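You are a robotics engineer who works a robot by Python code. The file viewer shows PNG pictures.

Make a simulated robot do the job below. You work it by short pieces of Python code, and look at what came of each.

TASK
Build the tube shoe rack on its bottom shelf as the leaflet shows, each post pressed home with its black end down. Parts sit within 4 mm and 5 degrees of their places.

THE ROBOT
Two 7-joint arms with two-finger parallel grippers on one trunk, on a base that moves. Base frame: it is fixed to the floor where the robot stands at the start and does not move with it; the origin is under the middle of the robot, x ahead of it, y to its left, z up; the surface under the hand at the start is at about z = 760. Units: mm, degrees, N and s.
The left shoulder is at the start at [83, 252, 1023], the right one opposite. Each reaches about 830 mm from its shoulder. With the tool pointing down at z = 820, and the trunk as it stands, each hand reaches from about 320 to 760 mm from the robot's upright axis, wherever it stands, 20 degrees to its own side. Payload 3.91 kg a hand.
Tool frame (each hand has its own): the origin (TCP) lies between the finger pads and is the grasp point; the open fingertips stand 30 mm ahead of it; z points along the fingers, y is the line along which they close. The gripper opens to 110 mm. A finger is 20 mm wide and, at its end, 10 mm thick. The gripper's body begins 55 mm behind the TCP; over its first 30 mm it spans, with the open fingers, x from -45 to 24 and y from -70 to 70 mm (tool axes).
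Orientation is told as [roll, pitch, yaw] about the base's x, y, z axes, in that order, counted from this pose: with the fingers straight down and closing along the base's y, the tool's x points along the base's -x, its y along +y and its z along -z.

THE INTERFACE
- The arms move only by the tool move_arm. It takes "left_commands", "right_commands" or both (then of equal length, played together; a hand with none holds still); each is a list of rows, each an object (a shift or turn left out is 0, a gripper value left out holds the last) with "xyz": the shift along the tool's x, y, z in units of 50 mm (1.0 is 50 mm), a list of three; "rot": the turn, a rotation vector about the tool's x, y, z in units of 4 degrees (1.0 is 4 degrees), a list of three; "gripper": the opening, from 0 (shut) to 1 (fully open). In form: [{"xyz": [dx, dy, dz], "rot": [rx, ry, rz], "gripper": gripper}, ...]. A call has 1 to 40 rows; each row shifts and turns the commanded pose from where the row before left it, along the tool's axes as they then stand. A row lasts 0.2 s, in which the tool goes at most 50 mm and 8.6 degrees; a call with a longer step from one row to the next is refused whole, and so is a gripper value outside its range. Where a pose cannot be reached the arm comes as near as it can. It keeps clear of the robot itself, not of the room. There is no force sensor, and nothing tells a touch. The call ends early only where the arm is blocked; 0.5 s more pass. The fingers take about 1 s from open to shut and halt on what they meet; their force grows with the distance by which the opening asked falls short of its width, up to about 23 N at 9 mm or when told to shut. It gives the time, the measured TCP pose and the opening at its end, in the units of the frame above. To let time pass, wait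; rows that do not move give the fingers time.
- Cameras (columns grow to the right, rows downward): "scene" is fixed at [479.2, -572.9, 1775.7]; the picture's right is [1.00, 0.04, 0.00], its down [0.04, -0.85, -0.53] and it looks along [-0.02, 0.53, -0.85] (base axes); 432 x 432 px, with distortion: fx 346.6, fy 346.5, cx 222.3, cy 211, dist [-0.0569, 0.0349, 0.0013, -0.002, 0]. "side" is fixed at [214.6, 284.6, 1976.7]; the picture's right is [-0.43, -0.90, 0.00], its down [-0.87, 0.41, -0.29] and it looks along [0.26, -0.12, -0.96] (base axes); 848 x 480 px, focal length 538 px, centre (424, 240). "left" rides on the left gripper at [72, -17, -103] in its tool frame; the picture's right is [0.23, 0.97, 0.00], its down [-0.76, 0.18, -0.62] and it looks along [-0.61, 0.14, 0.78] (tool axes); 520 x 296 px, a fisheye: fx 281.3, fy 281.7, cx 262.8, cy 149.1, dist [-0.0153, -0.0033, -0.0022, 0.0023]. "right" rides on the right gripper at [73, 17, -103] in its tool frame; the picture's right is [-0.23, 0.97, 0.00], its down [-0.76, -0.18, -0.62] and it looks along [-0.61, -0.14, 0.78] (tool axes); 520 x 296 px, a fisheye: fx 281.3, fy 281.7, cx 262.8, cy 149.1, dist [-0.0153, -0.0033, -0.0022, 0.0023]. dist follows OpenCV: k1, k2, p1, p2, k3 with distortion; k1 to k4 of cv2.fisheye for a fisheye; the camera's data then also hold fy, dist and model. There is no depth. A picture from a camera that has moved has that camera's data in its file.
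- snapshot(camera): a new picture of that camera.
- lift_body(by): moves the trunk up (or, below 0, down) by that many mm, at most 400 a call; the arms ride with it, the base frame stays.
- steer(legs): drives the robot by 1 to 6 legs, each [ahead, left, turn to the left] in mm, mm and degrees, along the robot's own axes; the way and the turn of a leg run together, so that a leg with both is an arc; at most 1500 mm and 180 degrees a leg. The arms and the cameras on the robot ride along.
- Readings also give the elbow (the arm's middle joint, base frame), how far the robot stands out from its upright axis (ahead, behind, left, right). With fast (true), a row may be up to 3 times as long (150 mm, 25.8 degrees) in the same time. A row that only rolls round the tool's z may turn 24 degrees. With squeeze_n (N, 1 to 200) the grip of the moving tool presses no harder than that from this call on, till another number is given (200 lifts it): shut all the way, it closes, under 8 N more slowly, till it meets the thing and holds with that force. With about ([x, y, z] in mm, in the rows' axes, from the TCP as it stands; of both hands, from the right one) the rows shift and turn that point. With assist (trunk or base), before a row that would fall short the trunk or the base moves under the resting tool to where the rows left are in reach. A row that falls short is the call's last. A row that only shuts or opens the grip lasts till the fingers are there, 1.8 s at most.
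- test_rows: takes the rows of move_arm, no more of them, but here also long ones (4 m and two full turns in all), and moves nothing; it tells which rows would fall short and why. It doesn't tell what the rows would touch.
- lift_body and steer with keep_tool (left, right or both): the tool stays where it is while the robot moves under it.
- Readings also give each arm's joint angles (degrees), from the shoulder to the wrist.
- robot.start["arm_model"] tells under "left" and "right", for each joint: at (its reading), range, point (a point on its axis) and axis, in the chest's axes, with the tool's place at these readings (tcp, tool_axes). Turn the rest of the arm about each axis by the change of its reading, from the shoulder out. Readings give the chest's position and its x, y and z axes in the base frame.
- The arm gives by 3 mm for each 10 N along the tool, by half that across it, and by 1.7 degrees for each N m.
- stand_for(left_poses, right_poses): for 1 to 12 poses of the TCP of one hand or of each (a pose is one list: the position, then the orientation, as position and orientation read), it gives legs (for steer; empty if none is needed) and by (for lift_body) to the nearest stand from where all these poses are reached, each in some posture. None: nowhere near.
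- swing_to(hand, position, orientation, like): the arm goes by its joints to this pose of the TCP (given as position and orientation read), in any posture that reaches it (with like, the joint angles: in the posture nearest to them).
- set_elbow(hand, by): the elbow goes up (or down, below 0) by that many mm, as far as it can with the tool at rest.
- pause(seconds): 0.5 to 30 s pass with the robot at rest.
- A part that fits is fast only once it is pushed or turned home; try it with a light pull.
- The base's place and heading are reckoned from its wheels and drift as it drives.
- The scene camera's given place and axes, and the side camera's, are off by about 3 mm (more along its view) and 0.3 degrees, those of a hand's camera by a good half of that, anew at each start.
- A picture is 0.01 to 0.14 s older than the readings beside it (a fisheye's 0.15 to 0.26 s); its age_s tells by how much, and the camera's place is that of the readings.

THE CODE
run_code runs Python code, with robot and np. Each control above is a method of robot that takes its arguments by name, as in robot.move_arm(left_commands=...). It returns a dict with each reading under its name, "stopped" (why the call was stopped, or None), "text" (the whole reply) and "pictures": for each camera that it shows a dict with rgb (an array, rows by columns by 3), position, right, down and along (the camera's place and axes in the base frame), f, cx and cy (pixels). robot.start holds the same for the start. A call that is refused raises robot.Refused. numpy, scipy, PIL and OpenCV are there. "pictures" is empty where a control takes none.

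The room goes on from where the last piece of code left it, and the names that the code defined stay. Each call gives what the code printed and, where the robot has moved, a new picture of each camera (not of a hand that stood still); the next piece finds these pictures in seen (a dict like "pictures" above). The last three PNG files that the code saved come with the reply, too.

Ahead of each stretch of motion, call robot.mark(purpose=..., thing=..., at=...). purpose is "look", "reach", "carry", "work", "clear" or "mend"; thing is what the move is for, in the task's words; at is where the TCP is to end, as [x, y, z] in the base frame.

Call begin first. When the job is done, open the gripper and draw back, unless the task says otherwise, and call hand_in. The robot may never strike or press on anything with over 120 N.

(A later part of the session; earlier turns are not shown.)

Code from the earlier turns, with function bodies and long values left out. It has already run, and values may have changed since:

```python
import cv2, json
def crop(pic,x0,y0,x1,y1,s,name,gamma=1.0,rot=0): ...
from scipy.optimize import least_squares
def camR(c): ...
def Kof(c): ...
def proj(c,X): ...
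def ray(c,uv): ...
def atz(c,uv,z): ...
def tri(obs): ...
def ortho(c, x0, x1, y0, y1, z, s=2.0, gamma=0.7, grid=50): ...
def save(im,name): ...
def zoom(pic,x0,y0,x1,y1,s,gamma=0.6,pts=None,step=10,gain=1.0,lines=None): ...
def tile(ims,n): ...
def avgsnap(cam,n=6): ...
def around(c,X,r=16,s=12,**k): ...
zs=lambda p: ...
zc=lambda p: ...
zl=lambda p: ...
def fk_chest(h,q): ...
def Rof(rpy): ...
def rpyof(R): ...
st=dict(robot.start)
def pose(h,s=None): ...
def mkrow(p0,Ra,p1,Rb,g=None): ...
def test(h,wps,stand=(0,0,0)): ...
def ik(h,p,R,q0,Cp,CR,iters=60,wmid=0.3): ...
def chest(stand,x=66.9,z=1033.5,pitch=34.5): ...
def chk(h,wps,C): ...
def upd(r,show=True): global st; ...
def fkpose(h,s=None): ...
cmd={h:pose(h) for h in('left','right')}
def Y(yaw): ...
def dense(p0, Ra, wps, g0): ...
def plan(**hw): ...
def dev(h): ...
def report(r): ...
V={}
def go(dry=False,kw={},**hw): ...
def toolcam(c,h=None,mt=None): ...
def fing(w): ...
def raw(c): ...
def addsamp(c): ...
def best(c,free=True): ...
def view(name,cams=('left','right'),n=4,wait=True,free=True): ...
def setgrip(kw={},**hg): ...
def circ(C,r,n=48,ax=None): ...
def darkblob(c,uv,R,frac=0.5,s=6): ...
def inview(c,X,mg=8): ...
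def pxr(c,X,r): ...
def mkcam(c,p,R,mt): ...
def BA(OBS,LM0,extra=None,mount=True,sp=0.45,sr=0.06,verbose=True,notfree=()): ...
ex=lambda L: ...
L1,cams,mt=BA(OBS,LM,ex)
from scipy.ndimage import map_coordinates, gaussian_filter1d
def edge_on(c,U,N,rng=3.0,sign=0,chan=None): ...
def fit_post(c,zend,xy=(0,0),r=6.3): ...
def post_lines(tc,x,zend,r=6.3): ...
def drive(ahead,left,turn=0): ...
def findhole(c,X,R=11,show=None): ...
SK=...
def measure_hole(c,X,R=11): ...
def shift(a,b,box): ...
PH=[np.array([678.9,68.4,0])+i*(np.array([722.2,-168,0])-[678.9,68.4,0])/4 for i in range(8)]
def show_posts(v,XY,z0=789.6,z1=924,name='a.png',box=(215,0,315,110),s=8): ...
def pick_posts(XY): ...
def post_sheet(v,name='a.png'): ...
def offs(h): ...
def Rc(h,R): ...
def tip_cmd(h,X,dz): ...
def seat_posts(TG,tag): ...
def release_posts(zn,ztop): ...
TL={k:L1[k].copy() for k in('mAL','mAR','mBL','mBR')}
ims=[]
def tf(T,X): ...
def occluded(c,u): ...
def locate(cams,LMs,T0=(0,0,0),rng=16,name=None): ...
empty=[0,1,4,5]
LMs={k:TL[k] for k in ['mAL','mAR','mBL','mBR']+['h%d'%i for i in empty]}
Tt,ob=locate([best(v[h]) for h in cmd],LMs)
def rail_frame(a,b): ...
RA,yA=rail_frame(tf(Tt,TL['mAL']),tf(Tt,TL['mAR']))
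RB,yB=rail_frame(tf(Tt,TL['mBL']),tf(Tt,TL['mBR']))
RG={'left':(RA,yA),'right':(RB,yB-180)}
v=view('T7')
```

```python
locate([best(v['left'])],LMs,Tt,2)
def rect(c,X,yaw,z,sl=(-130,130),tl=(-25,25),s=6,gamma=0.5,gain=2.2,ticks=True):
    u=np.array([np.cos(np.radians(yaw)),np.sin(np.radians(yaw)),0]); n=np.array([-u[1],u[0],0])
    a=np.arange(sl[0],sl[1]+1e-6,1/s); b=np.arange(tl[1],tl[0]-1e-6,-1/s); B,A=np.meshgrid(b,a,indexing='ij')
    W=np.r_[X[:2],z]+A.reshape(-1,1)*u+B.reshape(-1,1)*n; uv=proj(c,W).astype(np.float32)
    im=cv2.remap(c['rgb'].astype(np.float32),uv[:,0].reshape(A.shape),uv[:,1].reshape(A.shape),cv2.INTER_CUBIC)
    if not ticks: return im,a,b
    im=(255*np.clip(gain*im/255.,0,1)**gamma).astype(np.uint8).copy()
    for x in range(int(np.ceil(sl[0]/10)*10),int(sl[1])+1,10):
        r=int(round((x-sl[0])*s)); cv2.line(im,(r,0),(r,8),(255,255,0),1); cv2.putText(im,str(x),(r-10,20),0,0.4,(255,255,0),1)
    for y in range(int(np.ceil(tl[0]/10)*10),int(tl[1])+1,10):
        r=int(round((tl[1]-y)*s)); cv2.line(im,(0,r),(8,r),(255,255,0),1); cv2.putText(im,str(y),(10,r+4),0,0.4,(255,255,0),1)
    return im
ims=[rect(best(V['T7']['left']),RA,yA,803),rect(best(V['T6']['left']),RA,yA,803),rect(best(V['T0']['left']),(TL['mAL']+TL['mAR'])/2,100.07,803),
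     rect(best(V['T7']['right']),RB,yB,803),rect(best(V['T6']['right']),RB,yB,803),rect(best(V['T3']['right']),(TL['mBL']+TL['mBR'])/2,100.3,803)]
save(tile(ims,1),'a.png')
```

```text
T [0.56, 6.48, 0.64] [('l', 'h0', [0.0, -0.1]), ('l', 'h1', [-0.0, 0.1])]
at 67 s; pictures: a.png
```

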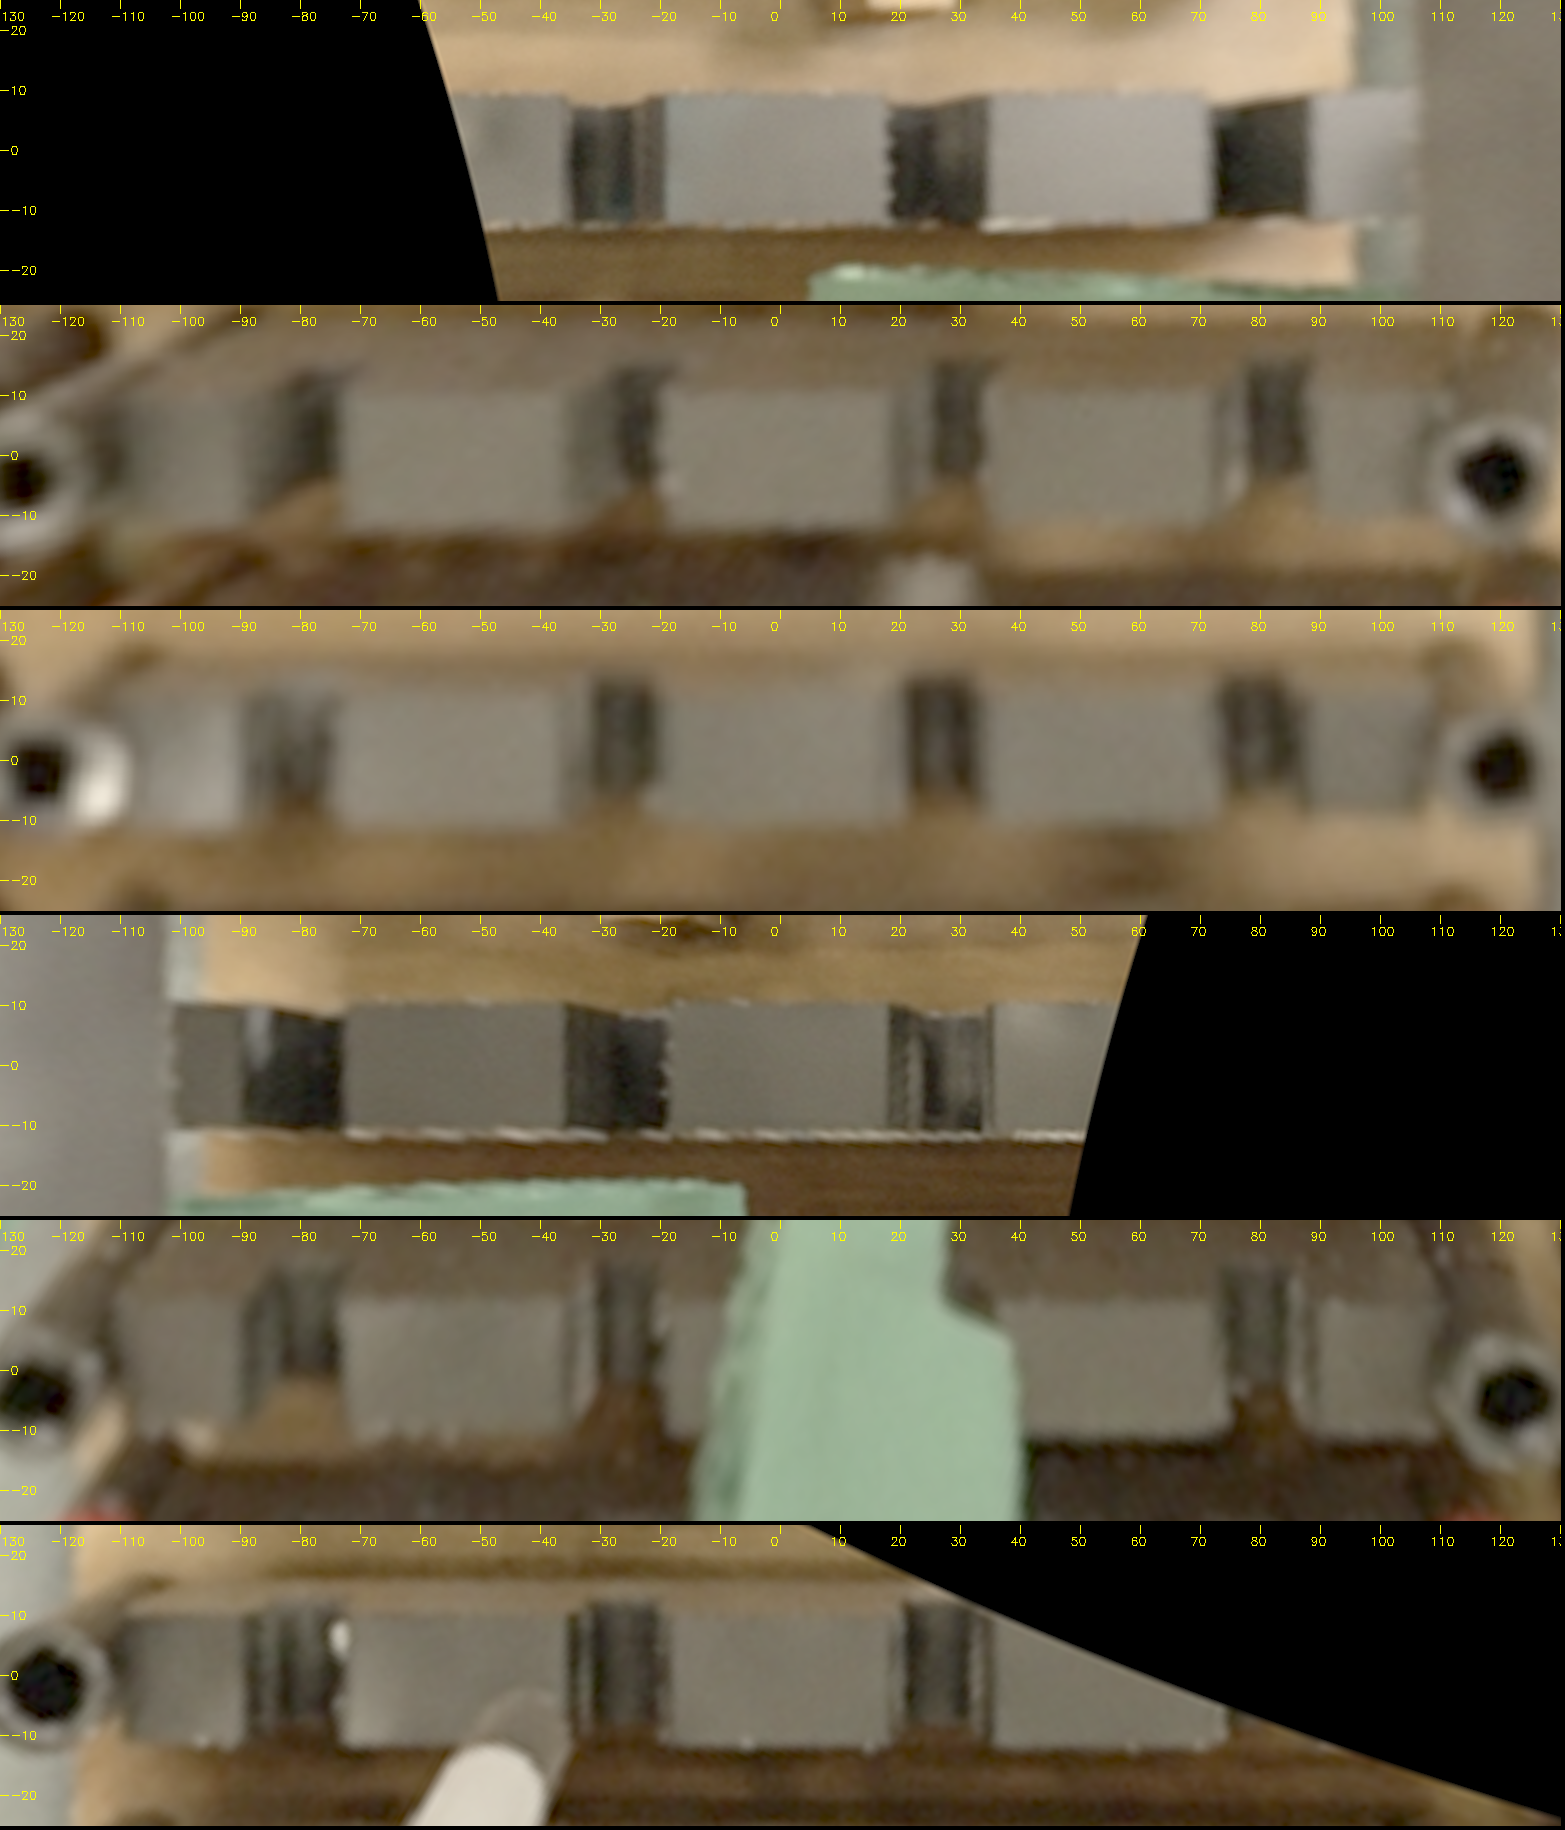

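```python
def un(yaw): u=np.array([np.cos(np.radians(yaw)),np.sin(np.radians(yaw)),0]); return u,np.array([-u[1],u[0],0])
uA,nA=un(yA); uB,nB=un(yB)
GA=RA-0.5*uA-1.3*nA; GB=RB-0.2*uB-0.7*nB
go(left=[dict(p=np.r_[GA[:2],845]-offs('left')[0],R=Rc('left',Y(yA)),v=100,r=0),dict(p=np.r_[GA[:2],807]-offs('left')[0],v=80)],
   right=[dict(p=np.r_[GB[:2],845]-offs('right')[0],R=Rc('right',Y(yB-180)),v=100,r=0),dict(p=np.r_[GB[:2],807]-offs('right')[0],v=80)])
setgrip(left=0,right=0)
v=view('T8',free=False)
def rect_tool(c,z,**k): return rect(toolcam(c),np.zeros(3),0,z,**k)
save(tile([rect_tool(v[h],4,sl=(-45,65),tl=(-25,25),s=14) for h in cmd],1),'a.png')
```

```text
t 68.7 stopped None
  l cmd [595.4 -15.3 807.4] dev [ 0.1 -0.8  0.5] fkdev [ 0.5 -0.  -0.8] rot [0.26, 0.35, -0.11] grip 38.4 q [102, 30, -96, 98, -105, 79, -10]
  r cmd [ 646.5 -283.   806.8] dev [1.  2.3 0.3] fkdev [ 0.5  1.2 -1.5] rot [-0.14, 0.04, 0.23] grip 37.8 q [99, 30, -90, 89, -105, 81, -40]
t 69.2 stopped None
  l cmd [595.4 -15.3 807.4] dev [ 0.1 -1.   0.4] fkdev [ 0.3 -0.9 -0.7] rot [0.26, 0.35, -0.11] grip 21.6 q [102, 30, -96, 98, -105, 79, -10]
  r cmd [ 646.5 -283.   806.8] dev [-0.3  0.6 -1.2] fkdev [-0.5  0.9 -1.8] rot [0.19, -0.1, 0.23] grip 21.8 q [99, 31, -90, 89, -105, 80, -41]
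T8 left raw-cmd [ 0.5 -0.8 -0.5] [0.21, 0.3, -0.13] off [ 0.  -0.3 -0.4] [-0.09, 0.08, 0.23]
T8 right raw-cmd [-0.   0.9 -1.1] [0.21, 0.01, 0.2] off [-0.3  0.4  0.2] [-0.04, 0.06, 0.12]
at 70 s; pictures: scene, right, left, side, a.png
```

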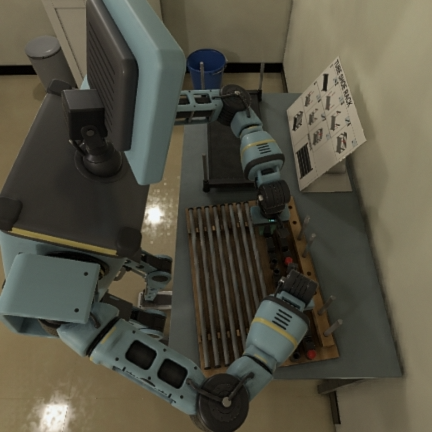

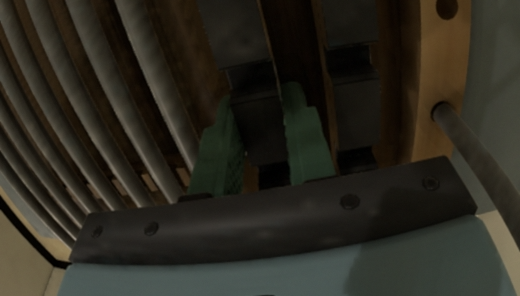

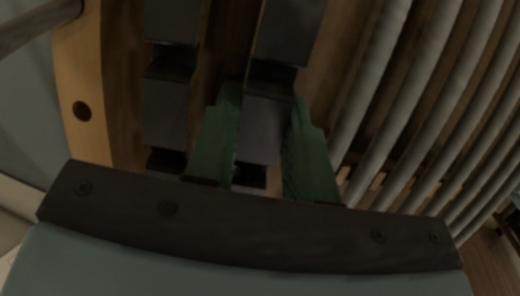

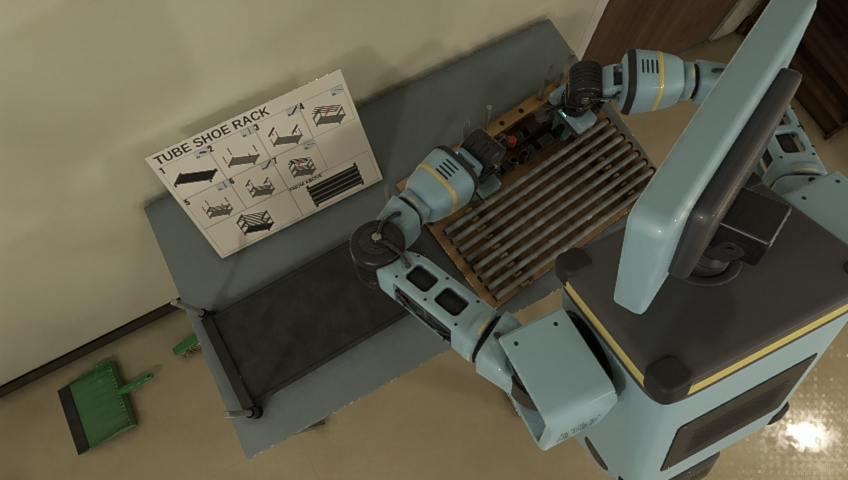

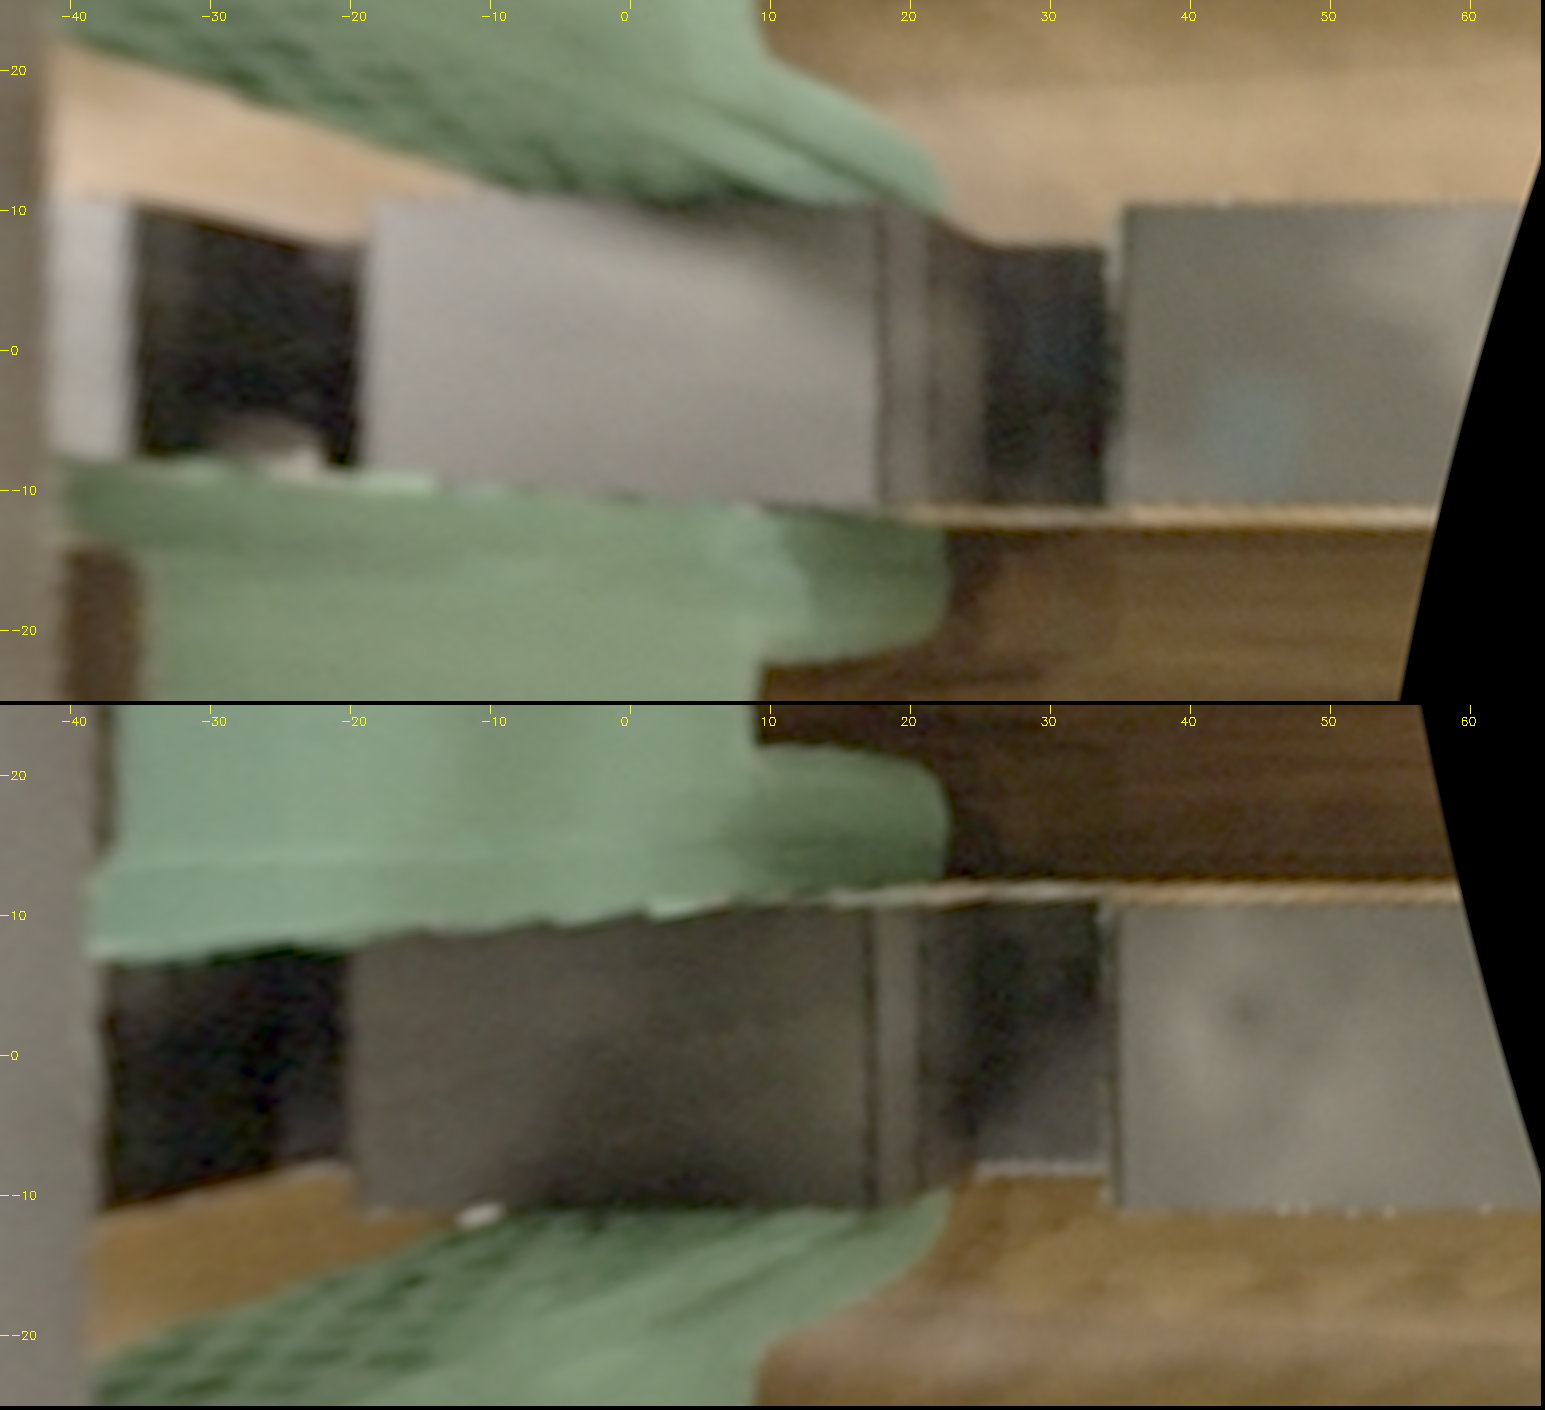

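```python
robot.mark(purpose='carry',thing='side rails',at=[464,632,968])
pl,pr=cmd['left'][0],cmd['right'][0]
go(left=[dict(p=pl+[0,0,20],v=70,r=0),dict(p=pl+[0,0,130],v=180,r=55),dict(p=[538,62,1020],R=Y(96.3),v=180)],
   right=[dict(p=pr+[0,0,20],v=70,r=0),dict(p=pr+[0,0,130],v=180,r=55),dict(p=[573,-295,1020],R=Y(-83.7),v=180)])
assert all(20<st[h+'_grip_width']<23 for h in cmd)
view('T9',n=2)
drive(-68,514)
v=view('R10')
for h in cmd:
    c=best(v[h]); save(zoom(c,0,0,520,220,3.5,0.5,step=20,gain=1.5,pts=proj(c,np.array([tf(Tt,SK[k])+[0,0,z] for k in SK for z in(0,138)]))),h+'.png')
save(tile([rect_tool(v[h],z,sl=(-45,65),tl=(-25,25),s=10) for h,z in(('left',4),('right',2))],1),'a.png')
```

```text
t 72.2 stopped None
  l cmd [ 538.   62. 1020.] dev [-1.5 -0.2  0.4] fkdev [ 0.3 -0.1 -0.2] rot [-0.1, -0.01, -0.0] grip 21.6 q [121, 48, -83, 120, -82, 97, -11]
  r cmd [ 573. -295. 1020.] dev [-0.4 -0.5  0. ] fkdev [ 0.6 -1.1 -0.9] rot [0.01, -0.1, 0.1] grip 21.8 q [117, 40, -79, 112, -85, 100, -22]
T9 left raw-cmd [-1.2 -0.2 -0.5] [-0.06, 0.04, 0.17] off [-0.3 -0.3 -0.4] [-0.07, 0.06, 0.19]
T9 right raw-cmd [ 0.5 -0.3 -0.3] [0.02, -0.06, 0.11] off [-0.1  0.2  0.1] [-0.01, -0.01, 0.11]
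base [ 37.5 369.6   1. ]
t 77.5 stopped None
  l cmd [ 457.9  573.  1019.6] dev [ 1.3  0.8 -1.2] fkdev [-0.1 -1.1 -0.5] rot [-0.12, -0.08, -0.09] grip 21.6 q [121, 48, -83, 120, -82, 97, -11]
  r cmd [ 495.5  216.7 1020.1] dev [-0.1 -0.7 -0.9] fkdev [-0.5 -1.7 -0.7] rot [-0.09, -0.0, -0.01] grip 21.8 q [117, 40, -79, 112, -85, 100, -23]
R10 left raw-cmd [ 1.3 -1.6 -0.9] [0.04, -0.09, -0.09] off [ 0.5 -0.6 -0.4] [0.02, -0.05, -0.06]
R10 right raw-cmd [ 0.4 -1.7 -0.5] [0.03, -0.01, -0.03] off [ 0.2 -0.7 -0.2] [0.02, -0.01, -0.02]
at 78 s; pictures: scene, right, left, side, left.png, right.png, a.png
```

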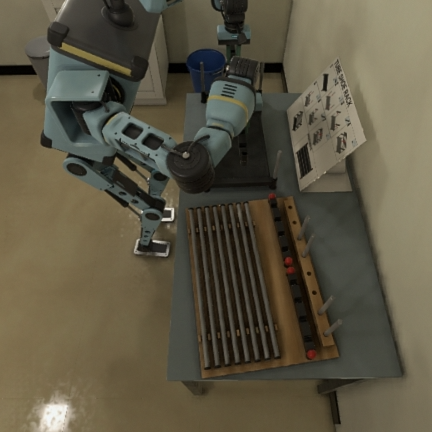

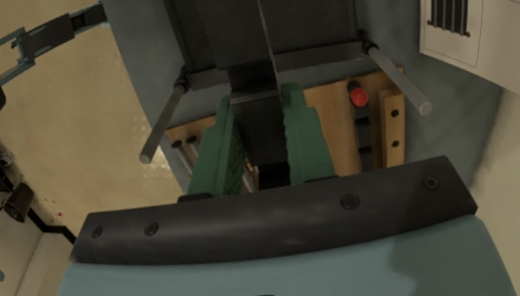

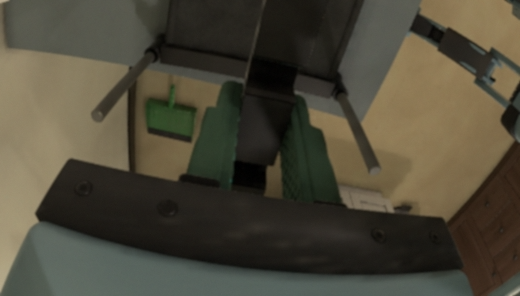

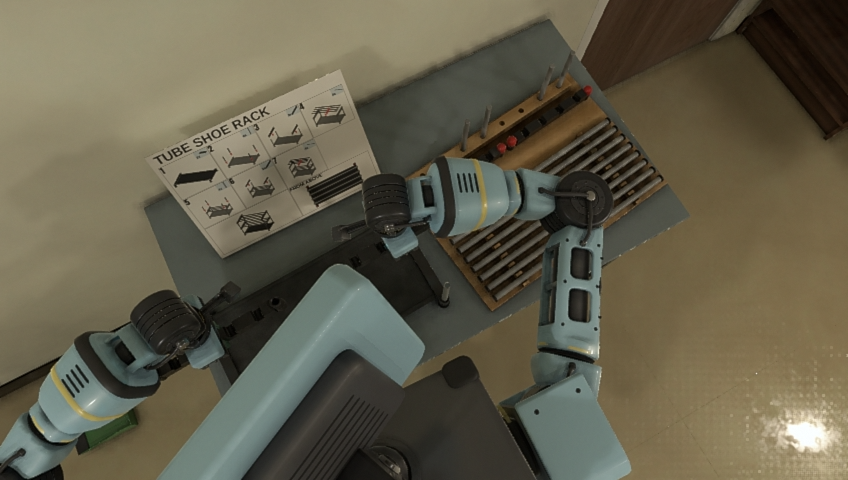

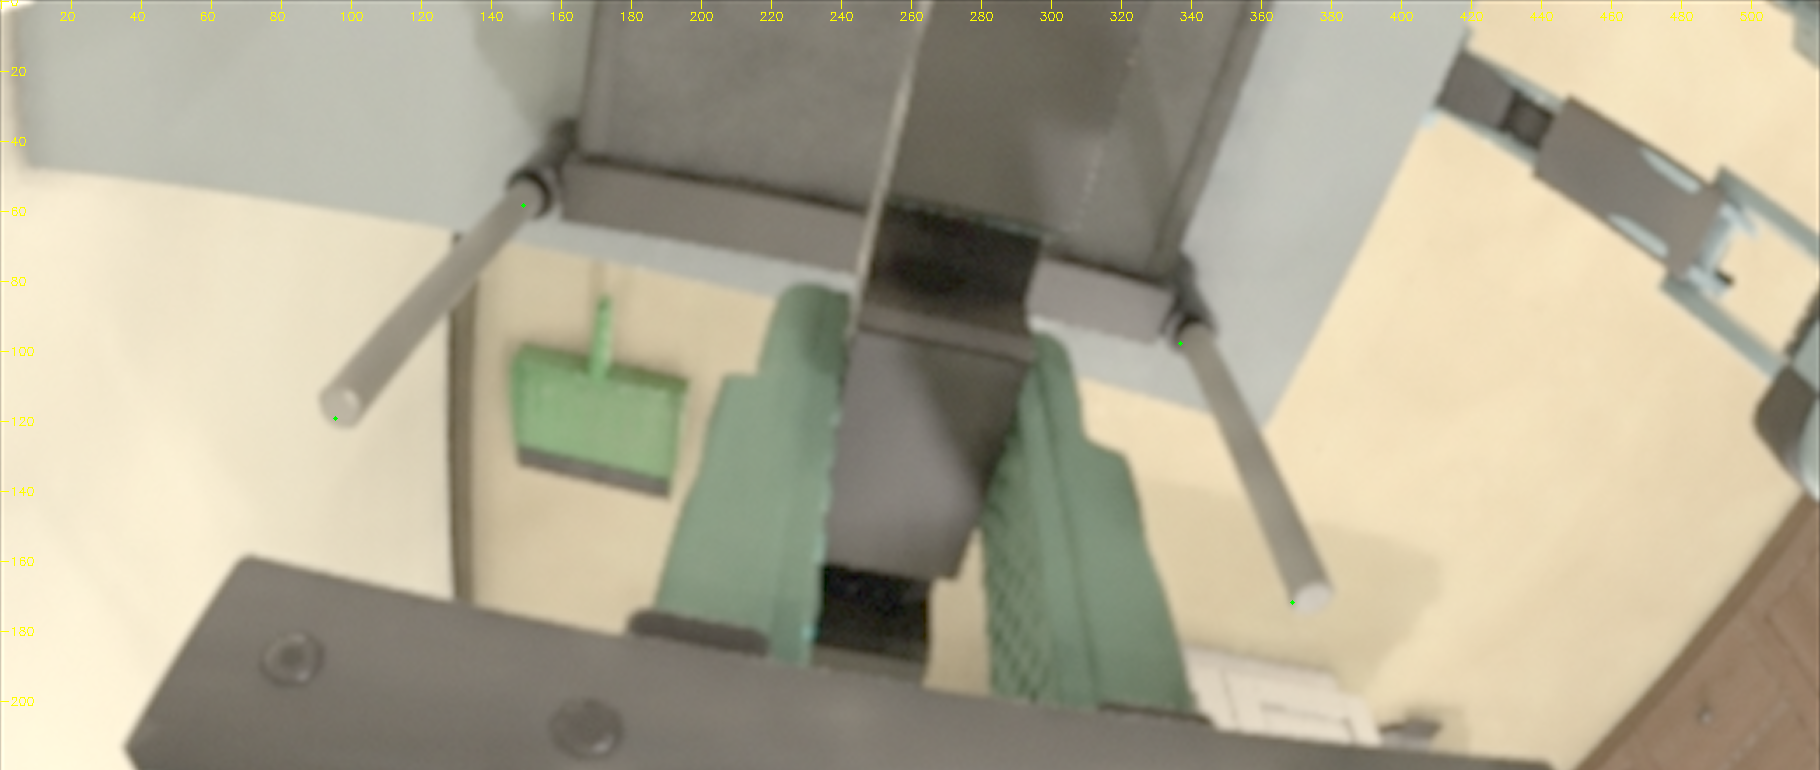

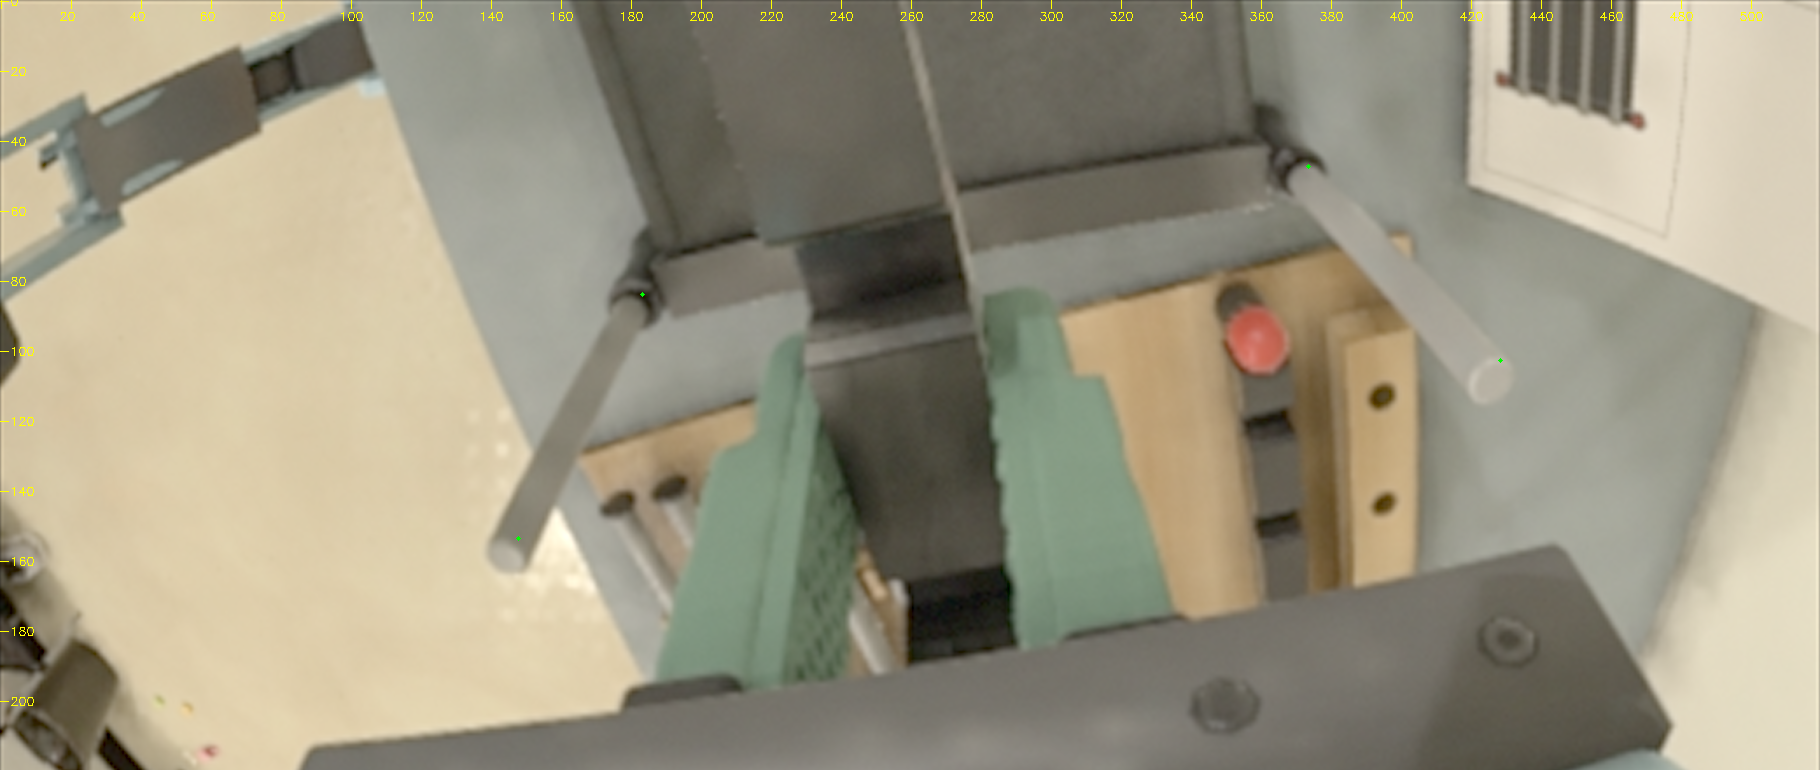

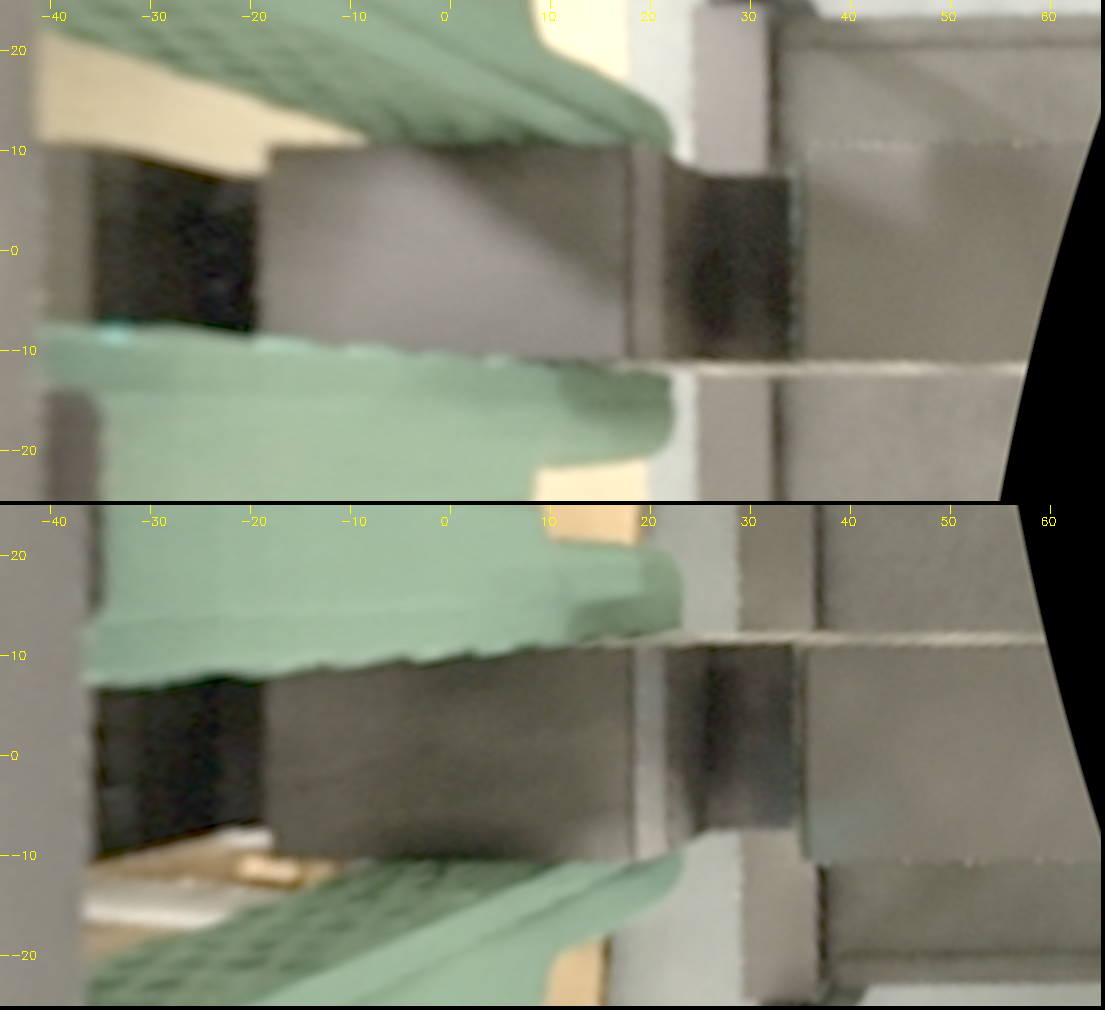

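```python
def edge_col(c,U,N,rng):
    im=c['rgb'].astype(np.float32); ts=np.arange(-rng,rng+0.01,0.1); out=[]
    for u,n in zip(U,N):
        d=np.array([gaussian_filter1d(map_coordinates(im[...,k],[u[1]+ts*n[1],u[0]+ts*n[0]],order=1,mode='nearest'),7,order=1,mode='nearest') for k in range(3)])*10
        d=np.linalg.norm(d,axis=0); k=np.argmax(d); out.append((ts[k],d[k]))
    return np.array(out)
def post_outline(c,top,bot,r,dr=0):
    top=np.array(top,float); bot=np.array(bot,float); d=top[:2]-c['position'][:2]; D=np.linalg.norm(d); a0=np.arctan2(d[1],d[0]); b=np.pi/2+np.arcsin(r/D)
    e=lambda a:np.stack([np.cos(a),np.sin(a),0*a],-1)*(r+dr)
    f=np.linspace(0.03,0.85,14)[:,None]; ax=top+(bot-top)*f
    return proj(c,np.vstack([top+e(a0+np.radians(np.linspace(-75,75,16))),ax+e(np.array(a0+b)),ax+e(np.array(a0-b))]))
def fit_standing(c,xy,ztop,L=130,r0=6.4):
    x=np.r_[xy[:2],0,0,r0]
    F=lambda x,dr=0:post_outline(c,[x[0],x[1],ztop],[x[0]+x[2],x[1]+x[3],ztop-L],x[4],dr)
    for rng in(4,2.5,2):
        U=F(x); N=F(x,0.1)-U; N/=np.linalg.norm(N,axis=1)[:,None]; e=edge_col(c,U,N,rng); E=U+N*e[:,:1]; w=np.clip(e[:,1]/6,0,1)
        s=least_squares(lambda x:np.r_[((F(x)-E)*N).sum(1)*w,x[2]/3,x[3]/3,(x[4]-r0)],x,loss='soft_l1',f_scale=0.3); x=s.x
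    return x,np.sqrt(np.mean(s.fun**2)),F(x)
def fit_pair(c,uvs,z0):
    z=z0; xy=[atz(c,u,z)[0] for u in uvs]
    fs=[fit_standing(c,p,z) for p in xy]; A=[np.r_[f[0][:2],z] for f in fs]
    d=np.linalg.norm(A[0]-A[1]); k=240/d; B=[c['position']+(a-c['position'])*k for a in A]
    print(c['hand'],[ (np.round(f[0],1).tolist(),round(f[1],2)) for f in fs],'d %.1f'%d,'z for 240: %.1f'%B[0][2])
    return A,B,[f[2] for f in fs]
res={}; ims=[]
for h,uvs in(('left',[(97,115.5),(374,170)]),('right',[(425.5,108.5),(145,157.5)])):
    c=best(v[h]); res[h]=fit_pair(c,uvs,946)
    for u,o in zip(uvs,res[h][2]): ims.append(zoom(c,u[0]-30,u[1]-45,u[0]+30,u[1]+15,8,0.7,pts=o))
    print(res[h][1],rail_frame(*res[h][1]))
save(tile(ims,4),'a.png')
for j in(0,1): print([np.linalg.norm(res['left'][j][i]-res['right'][j][i]) for i in(0,1)],rail_frame((res['left'][j][0]+res['left'][j][1])/2,(res['right'][j][0]+res['right'][j][1])/2))
```

```text
left [([575.4, 646.5, 0.2, -0.1, 6.0], np.float64(0.4)), ([333.9, 620.1, 0.1, 0.3, 5.9], np.float64(0.28))] d 242.9 z for 240: 948.1
[array([574.3, 644.8, 948.1]), array([335.7, 618.7, 948.1])] (array([455. , 631.7, 948.1]), np.float64(6.225276258244538))
right [([625.8, 177.5, -0.0, 0.3, 6.5], np.float64(0.36)), ([383.4, 151.3, -0.3, -0.0, 6.0], np.float64(0.23))] d 243.8 z for 240: 948.8
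[array([623.9, 179.3, 948.8]), array([385.3, 153.5, 948.8])] (array([504.6, 166.4, 948.8]), np.float64(6.168763558160269))
[np.float64(471.6870117845034), np.float64(471.448805977129)] (array([479.6, 398.8, 946. ]), np.float64(96.0822829348911))
[np.float64(468.13892686386254), np.float64(467.902207749167)] (array([479.8, 399.1, 948.4]), np.float64(96.08526631884752))
at 78 s; pictures: a.png
```

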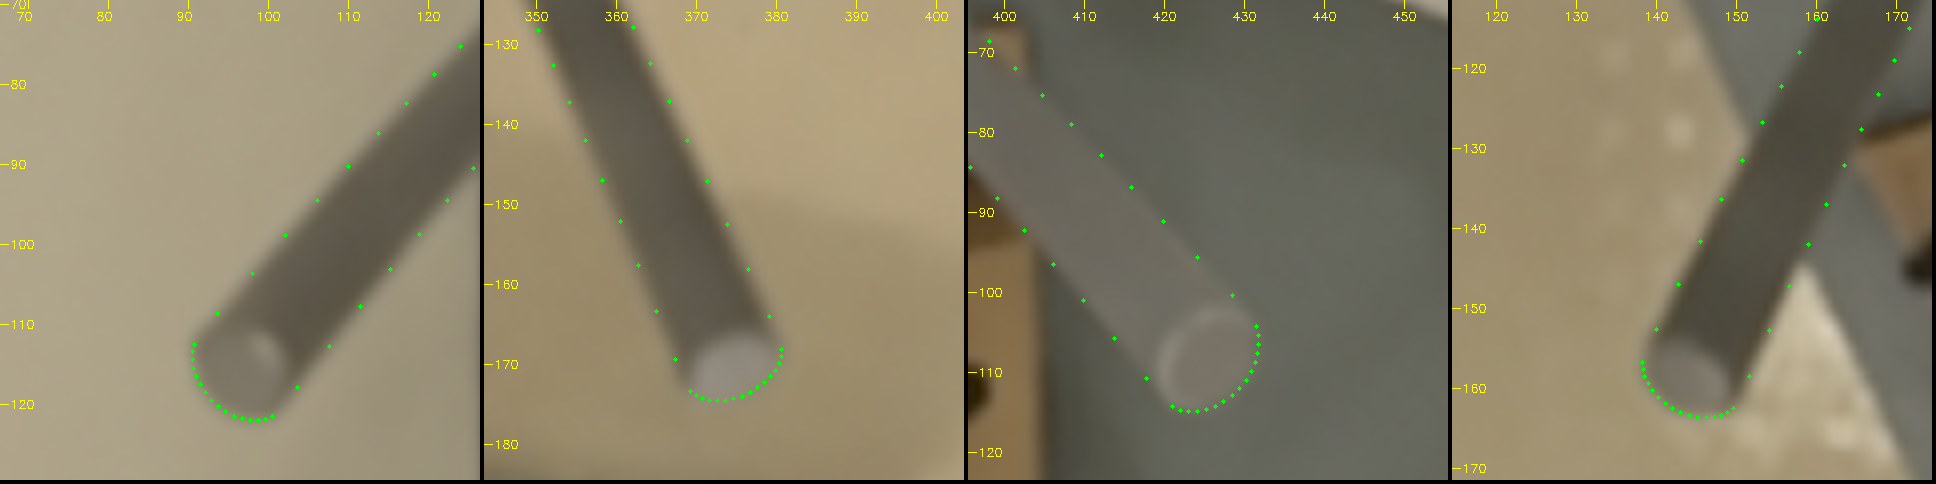

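```python
RT={'left':(np.array([454.95,632.2,947.5]),6.18),'right':(np.array([504.65,165.9,947.5]),6.15)}
INH={'left':np.array([-0.35,-0.3,41.0]),'right':np.array([0.15,0.3,39.0])}   # sleeve bottoms' middle in the tool frame
def rail_cmd(h,dz):
    X,y=RT[h]; R=Y(y); return dict(p=X+[0,0,dz]-R@INH[h]-offs(h)[0],R=Rc(h,R))
go(**{h:[dict(rail_cmd(h,26),r=12,v=150),dict(rail_cmd(h,5),v=50)] for h in RT})
v=view('R11',cams=('left','right','side','scene'))
ims=[]
for k in SK:
    for cn in('side','scene'):
        X=SK[k]+[0,0,140]; ims.append(around(v[cn],X,r=20,s=10,gamma=0.5))
save(tile(ims,4),'a.png')
```

```text
t 81.5 stopped None
  l cmd [454.1 633.1 993.9] dev [ 1.1 -1.  -1.6] fkdev [ 2.4 -1.6 -1.5] rot [0.11, 0.06, -0.04] grip 21.6 q [114, 58, -80, 122, -87, 98, -110]
  r cmd [504.7 166.3 991.7] dev [-0.3 -3.1 -1.2] fkdev [ 0.6 -2.5 -1.9] rot [-0.09, 0.08, 0.03] grip 21.8 q [111, 47, -77, 113, -90, 100, -120]
R11 left raw-cmd [ 1.6 -1.  -1. ] [0.09, 0.07, 0.07] off [ 0.8 -0.7 -0.6] [0.06, 0.02, 0.01]
R11 right raw-cmd [ 0.4 -2.5 -0.5] [0.1, 0.1, -0.09] off [ 0.2 -1.2 -0.3] [0.07, 0.05, -0.06]
at 82 s; pictures: scene, right, left, side, a.png
```

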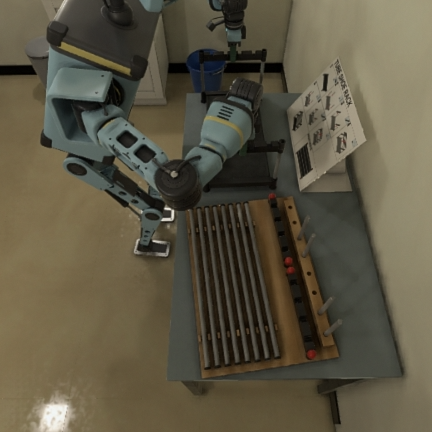

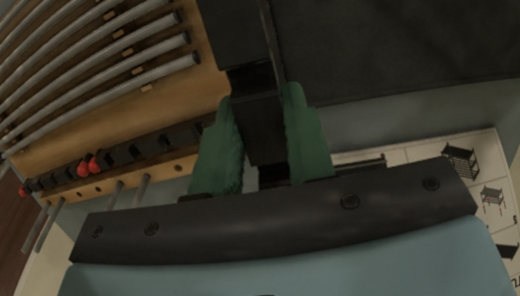

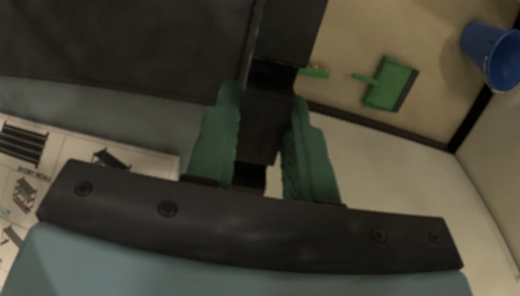

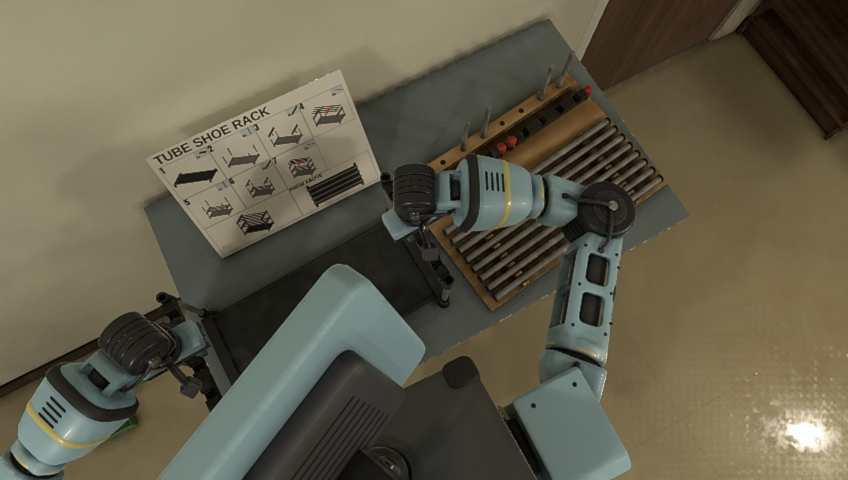

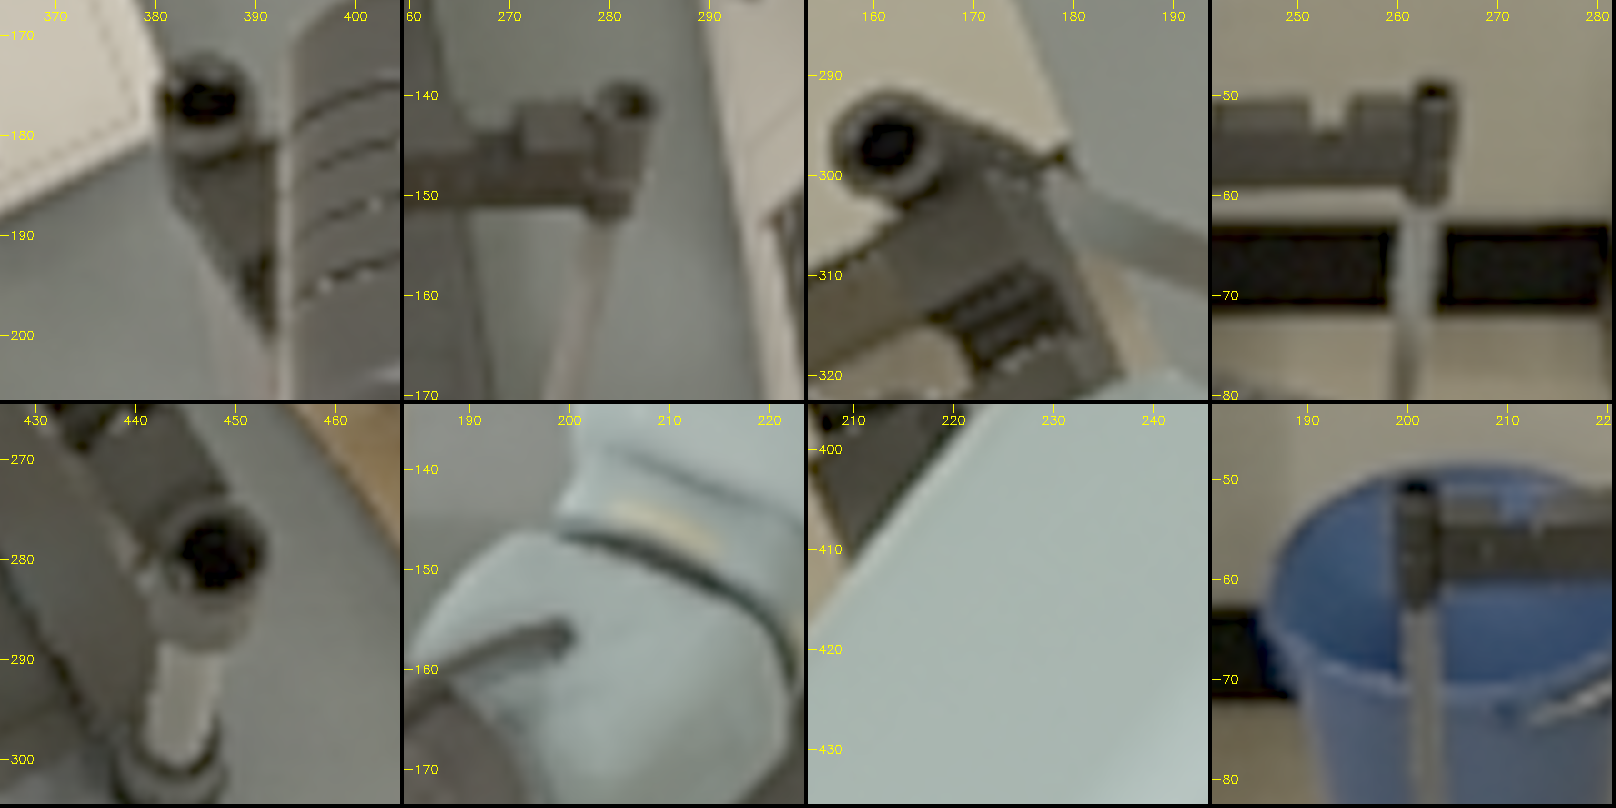

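```python
sd6=V['T6']['side']; sd6['hand']='side'; ims=[]
PTs={}
for k,u in(('FR',(385.5,186.5)),('NR',(447,285)),('FL',(173.5,302)),('NL',(226,414))):
    x,rms,o=fit_standing(sd6,atz(sd6,u,949)[0],949,L=110); PTs[k]=np.r_[x[:2],949]; print(k,x,rms); ims.append(around(sd6,PTs[k],r=14,s=12,pts=o))
save(tile(ims,4),'a.png')
for k,u in(('FR',(385.2,176.7)),('NR',(447.8,279.6)),('FL',(161.5,296.8))):
    c=v['side']; X,r=measure_hole(c,atz(c,u,949+4+43)[0]); print(k,X-PTs[k],r)
```

```text
FR [631.1 174.2   0.3   2.4   4.4] 0.41928683539343836
NR [389.6 152.7   0.2   0.3   6.4] 0.16971476814225459
FL [587.5 642.6   0.3  -0.3   6.3] 0.5776104571157683
NL [346.9 620.3   4.3  -0.5   5.3] 0.4813116900468524
FR [-2.1 -1.5 47. ] 6.16147384302944
NR [ 0.4 -1.3 47. ] 6.540122725005737
FL [-0.3  0.5 47. ] 6.779876045011863
at 82 s; pictures: a.png
```

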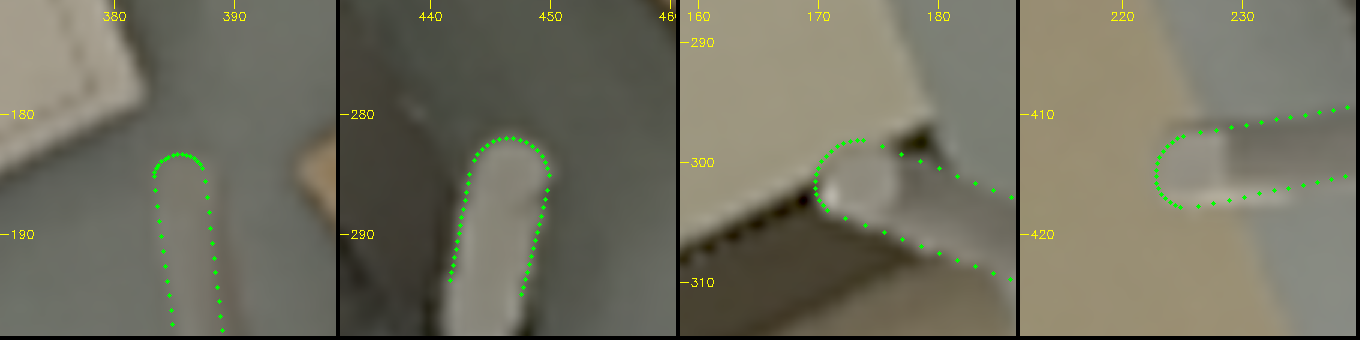

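```python
B0={'left':cmd['left'][0]+[0,-0.1,0],'right':cmd['right'][0]+[0,1.1,0]}
robot.mark(purpose='work',thing='side rails',at=[float(x) for x in B0['left']-[0,0,26]])
go(**{h:[dict(p=B0[h]-[0,0,2],v=15,r=0),dict(p=B0[h]-[0,0,14],v=18)] for h in B0})
v=view('R12',cams=('left','right','side','scene'),free=False)
def railshift(a,b):
    for h,boxes in(('left',((255,45,295,75),(238,150,262,186))),('right',((230,45,268,75),(262,150,286,186)))):
        print(h,'in-hand shift',[shift(a[h],b[h],bx) for bx in boxes])
railshift(V['R11'],v)
def corner_sheet(v,z,name='a.png'):
    save(tile([around(v[cn],SK[k]+[0,0,z],r=20,s=10,gamma=0.5) for k in SK for cn in('side','scene')],4),name)
corner_sheet(v,140)
```

```text
t 83.4 stopped None
  l cmd [454.1 633.  979.9] dev [ 1.3 -0.2  0.2] fkdev [ 1.7 -1.  -0.7] rot [0.03, -0.15, -0.14] grip 21.6 q [112, 58, -80, 123, -88, 96, -111]
  r cmd [504.7 167.4 977.7] dev [ 1.  -3.2 -0.6] fkdev [ 1.6 -3.  -1. ] rot [0.11, 0.1, 0.03] grip 21.8 q [109, 47, -77, 113, -91, 99, -120]
R12 left raw-cmd [1.5 0.  0. ] [-0.02, -0.17, -0.12] off [ 0.8 -0.7 -0.6] [0.06, 0.02, 0.01]
R12 right raw-cmd [ 1.  -3.2 -0.6] [0.03, 0.1, 0.08] off [ 0.2 -1.2 -0.3] [0.07, 0.05, -0.06]
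left in-hand shift [([-0.48, -0.19], 0.99), ([-0.31, -0.24], 0.989)]
right in-hand shift [([0.06, -0.02], 0.999), ([-0.06, -0.0], 0.999)]
at 84 s; pictures: scene, right, left, side, a.png
```

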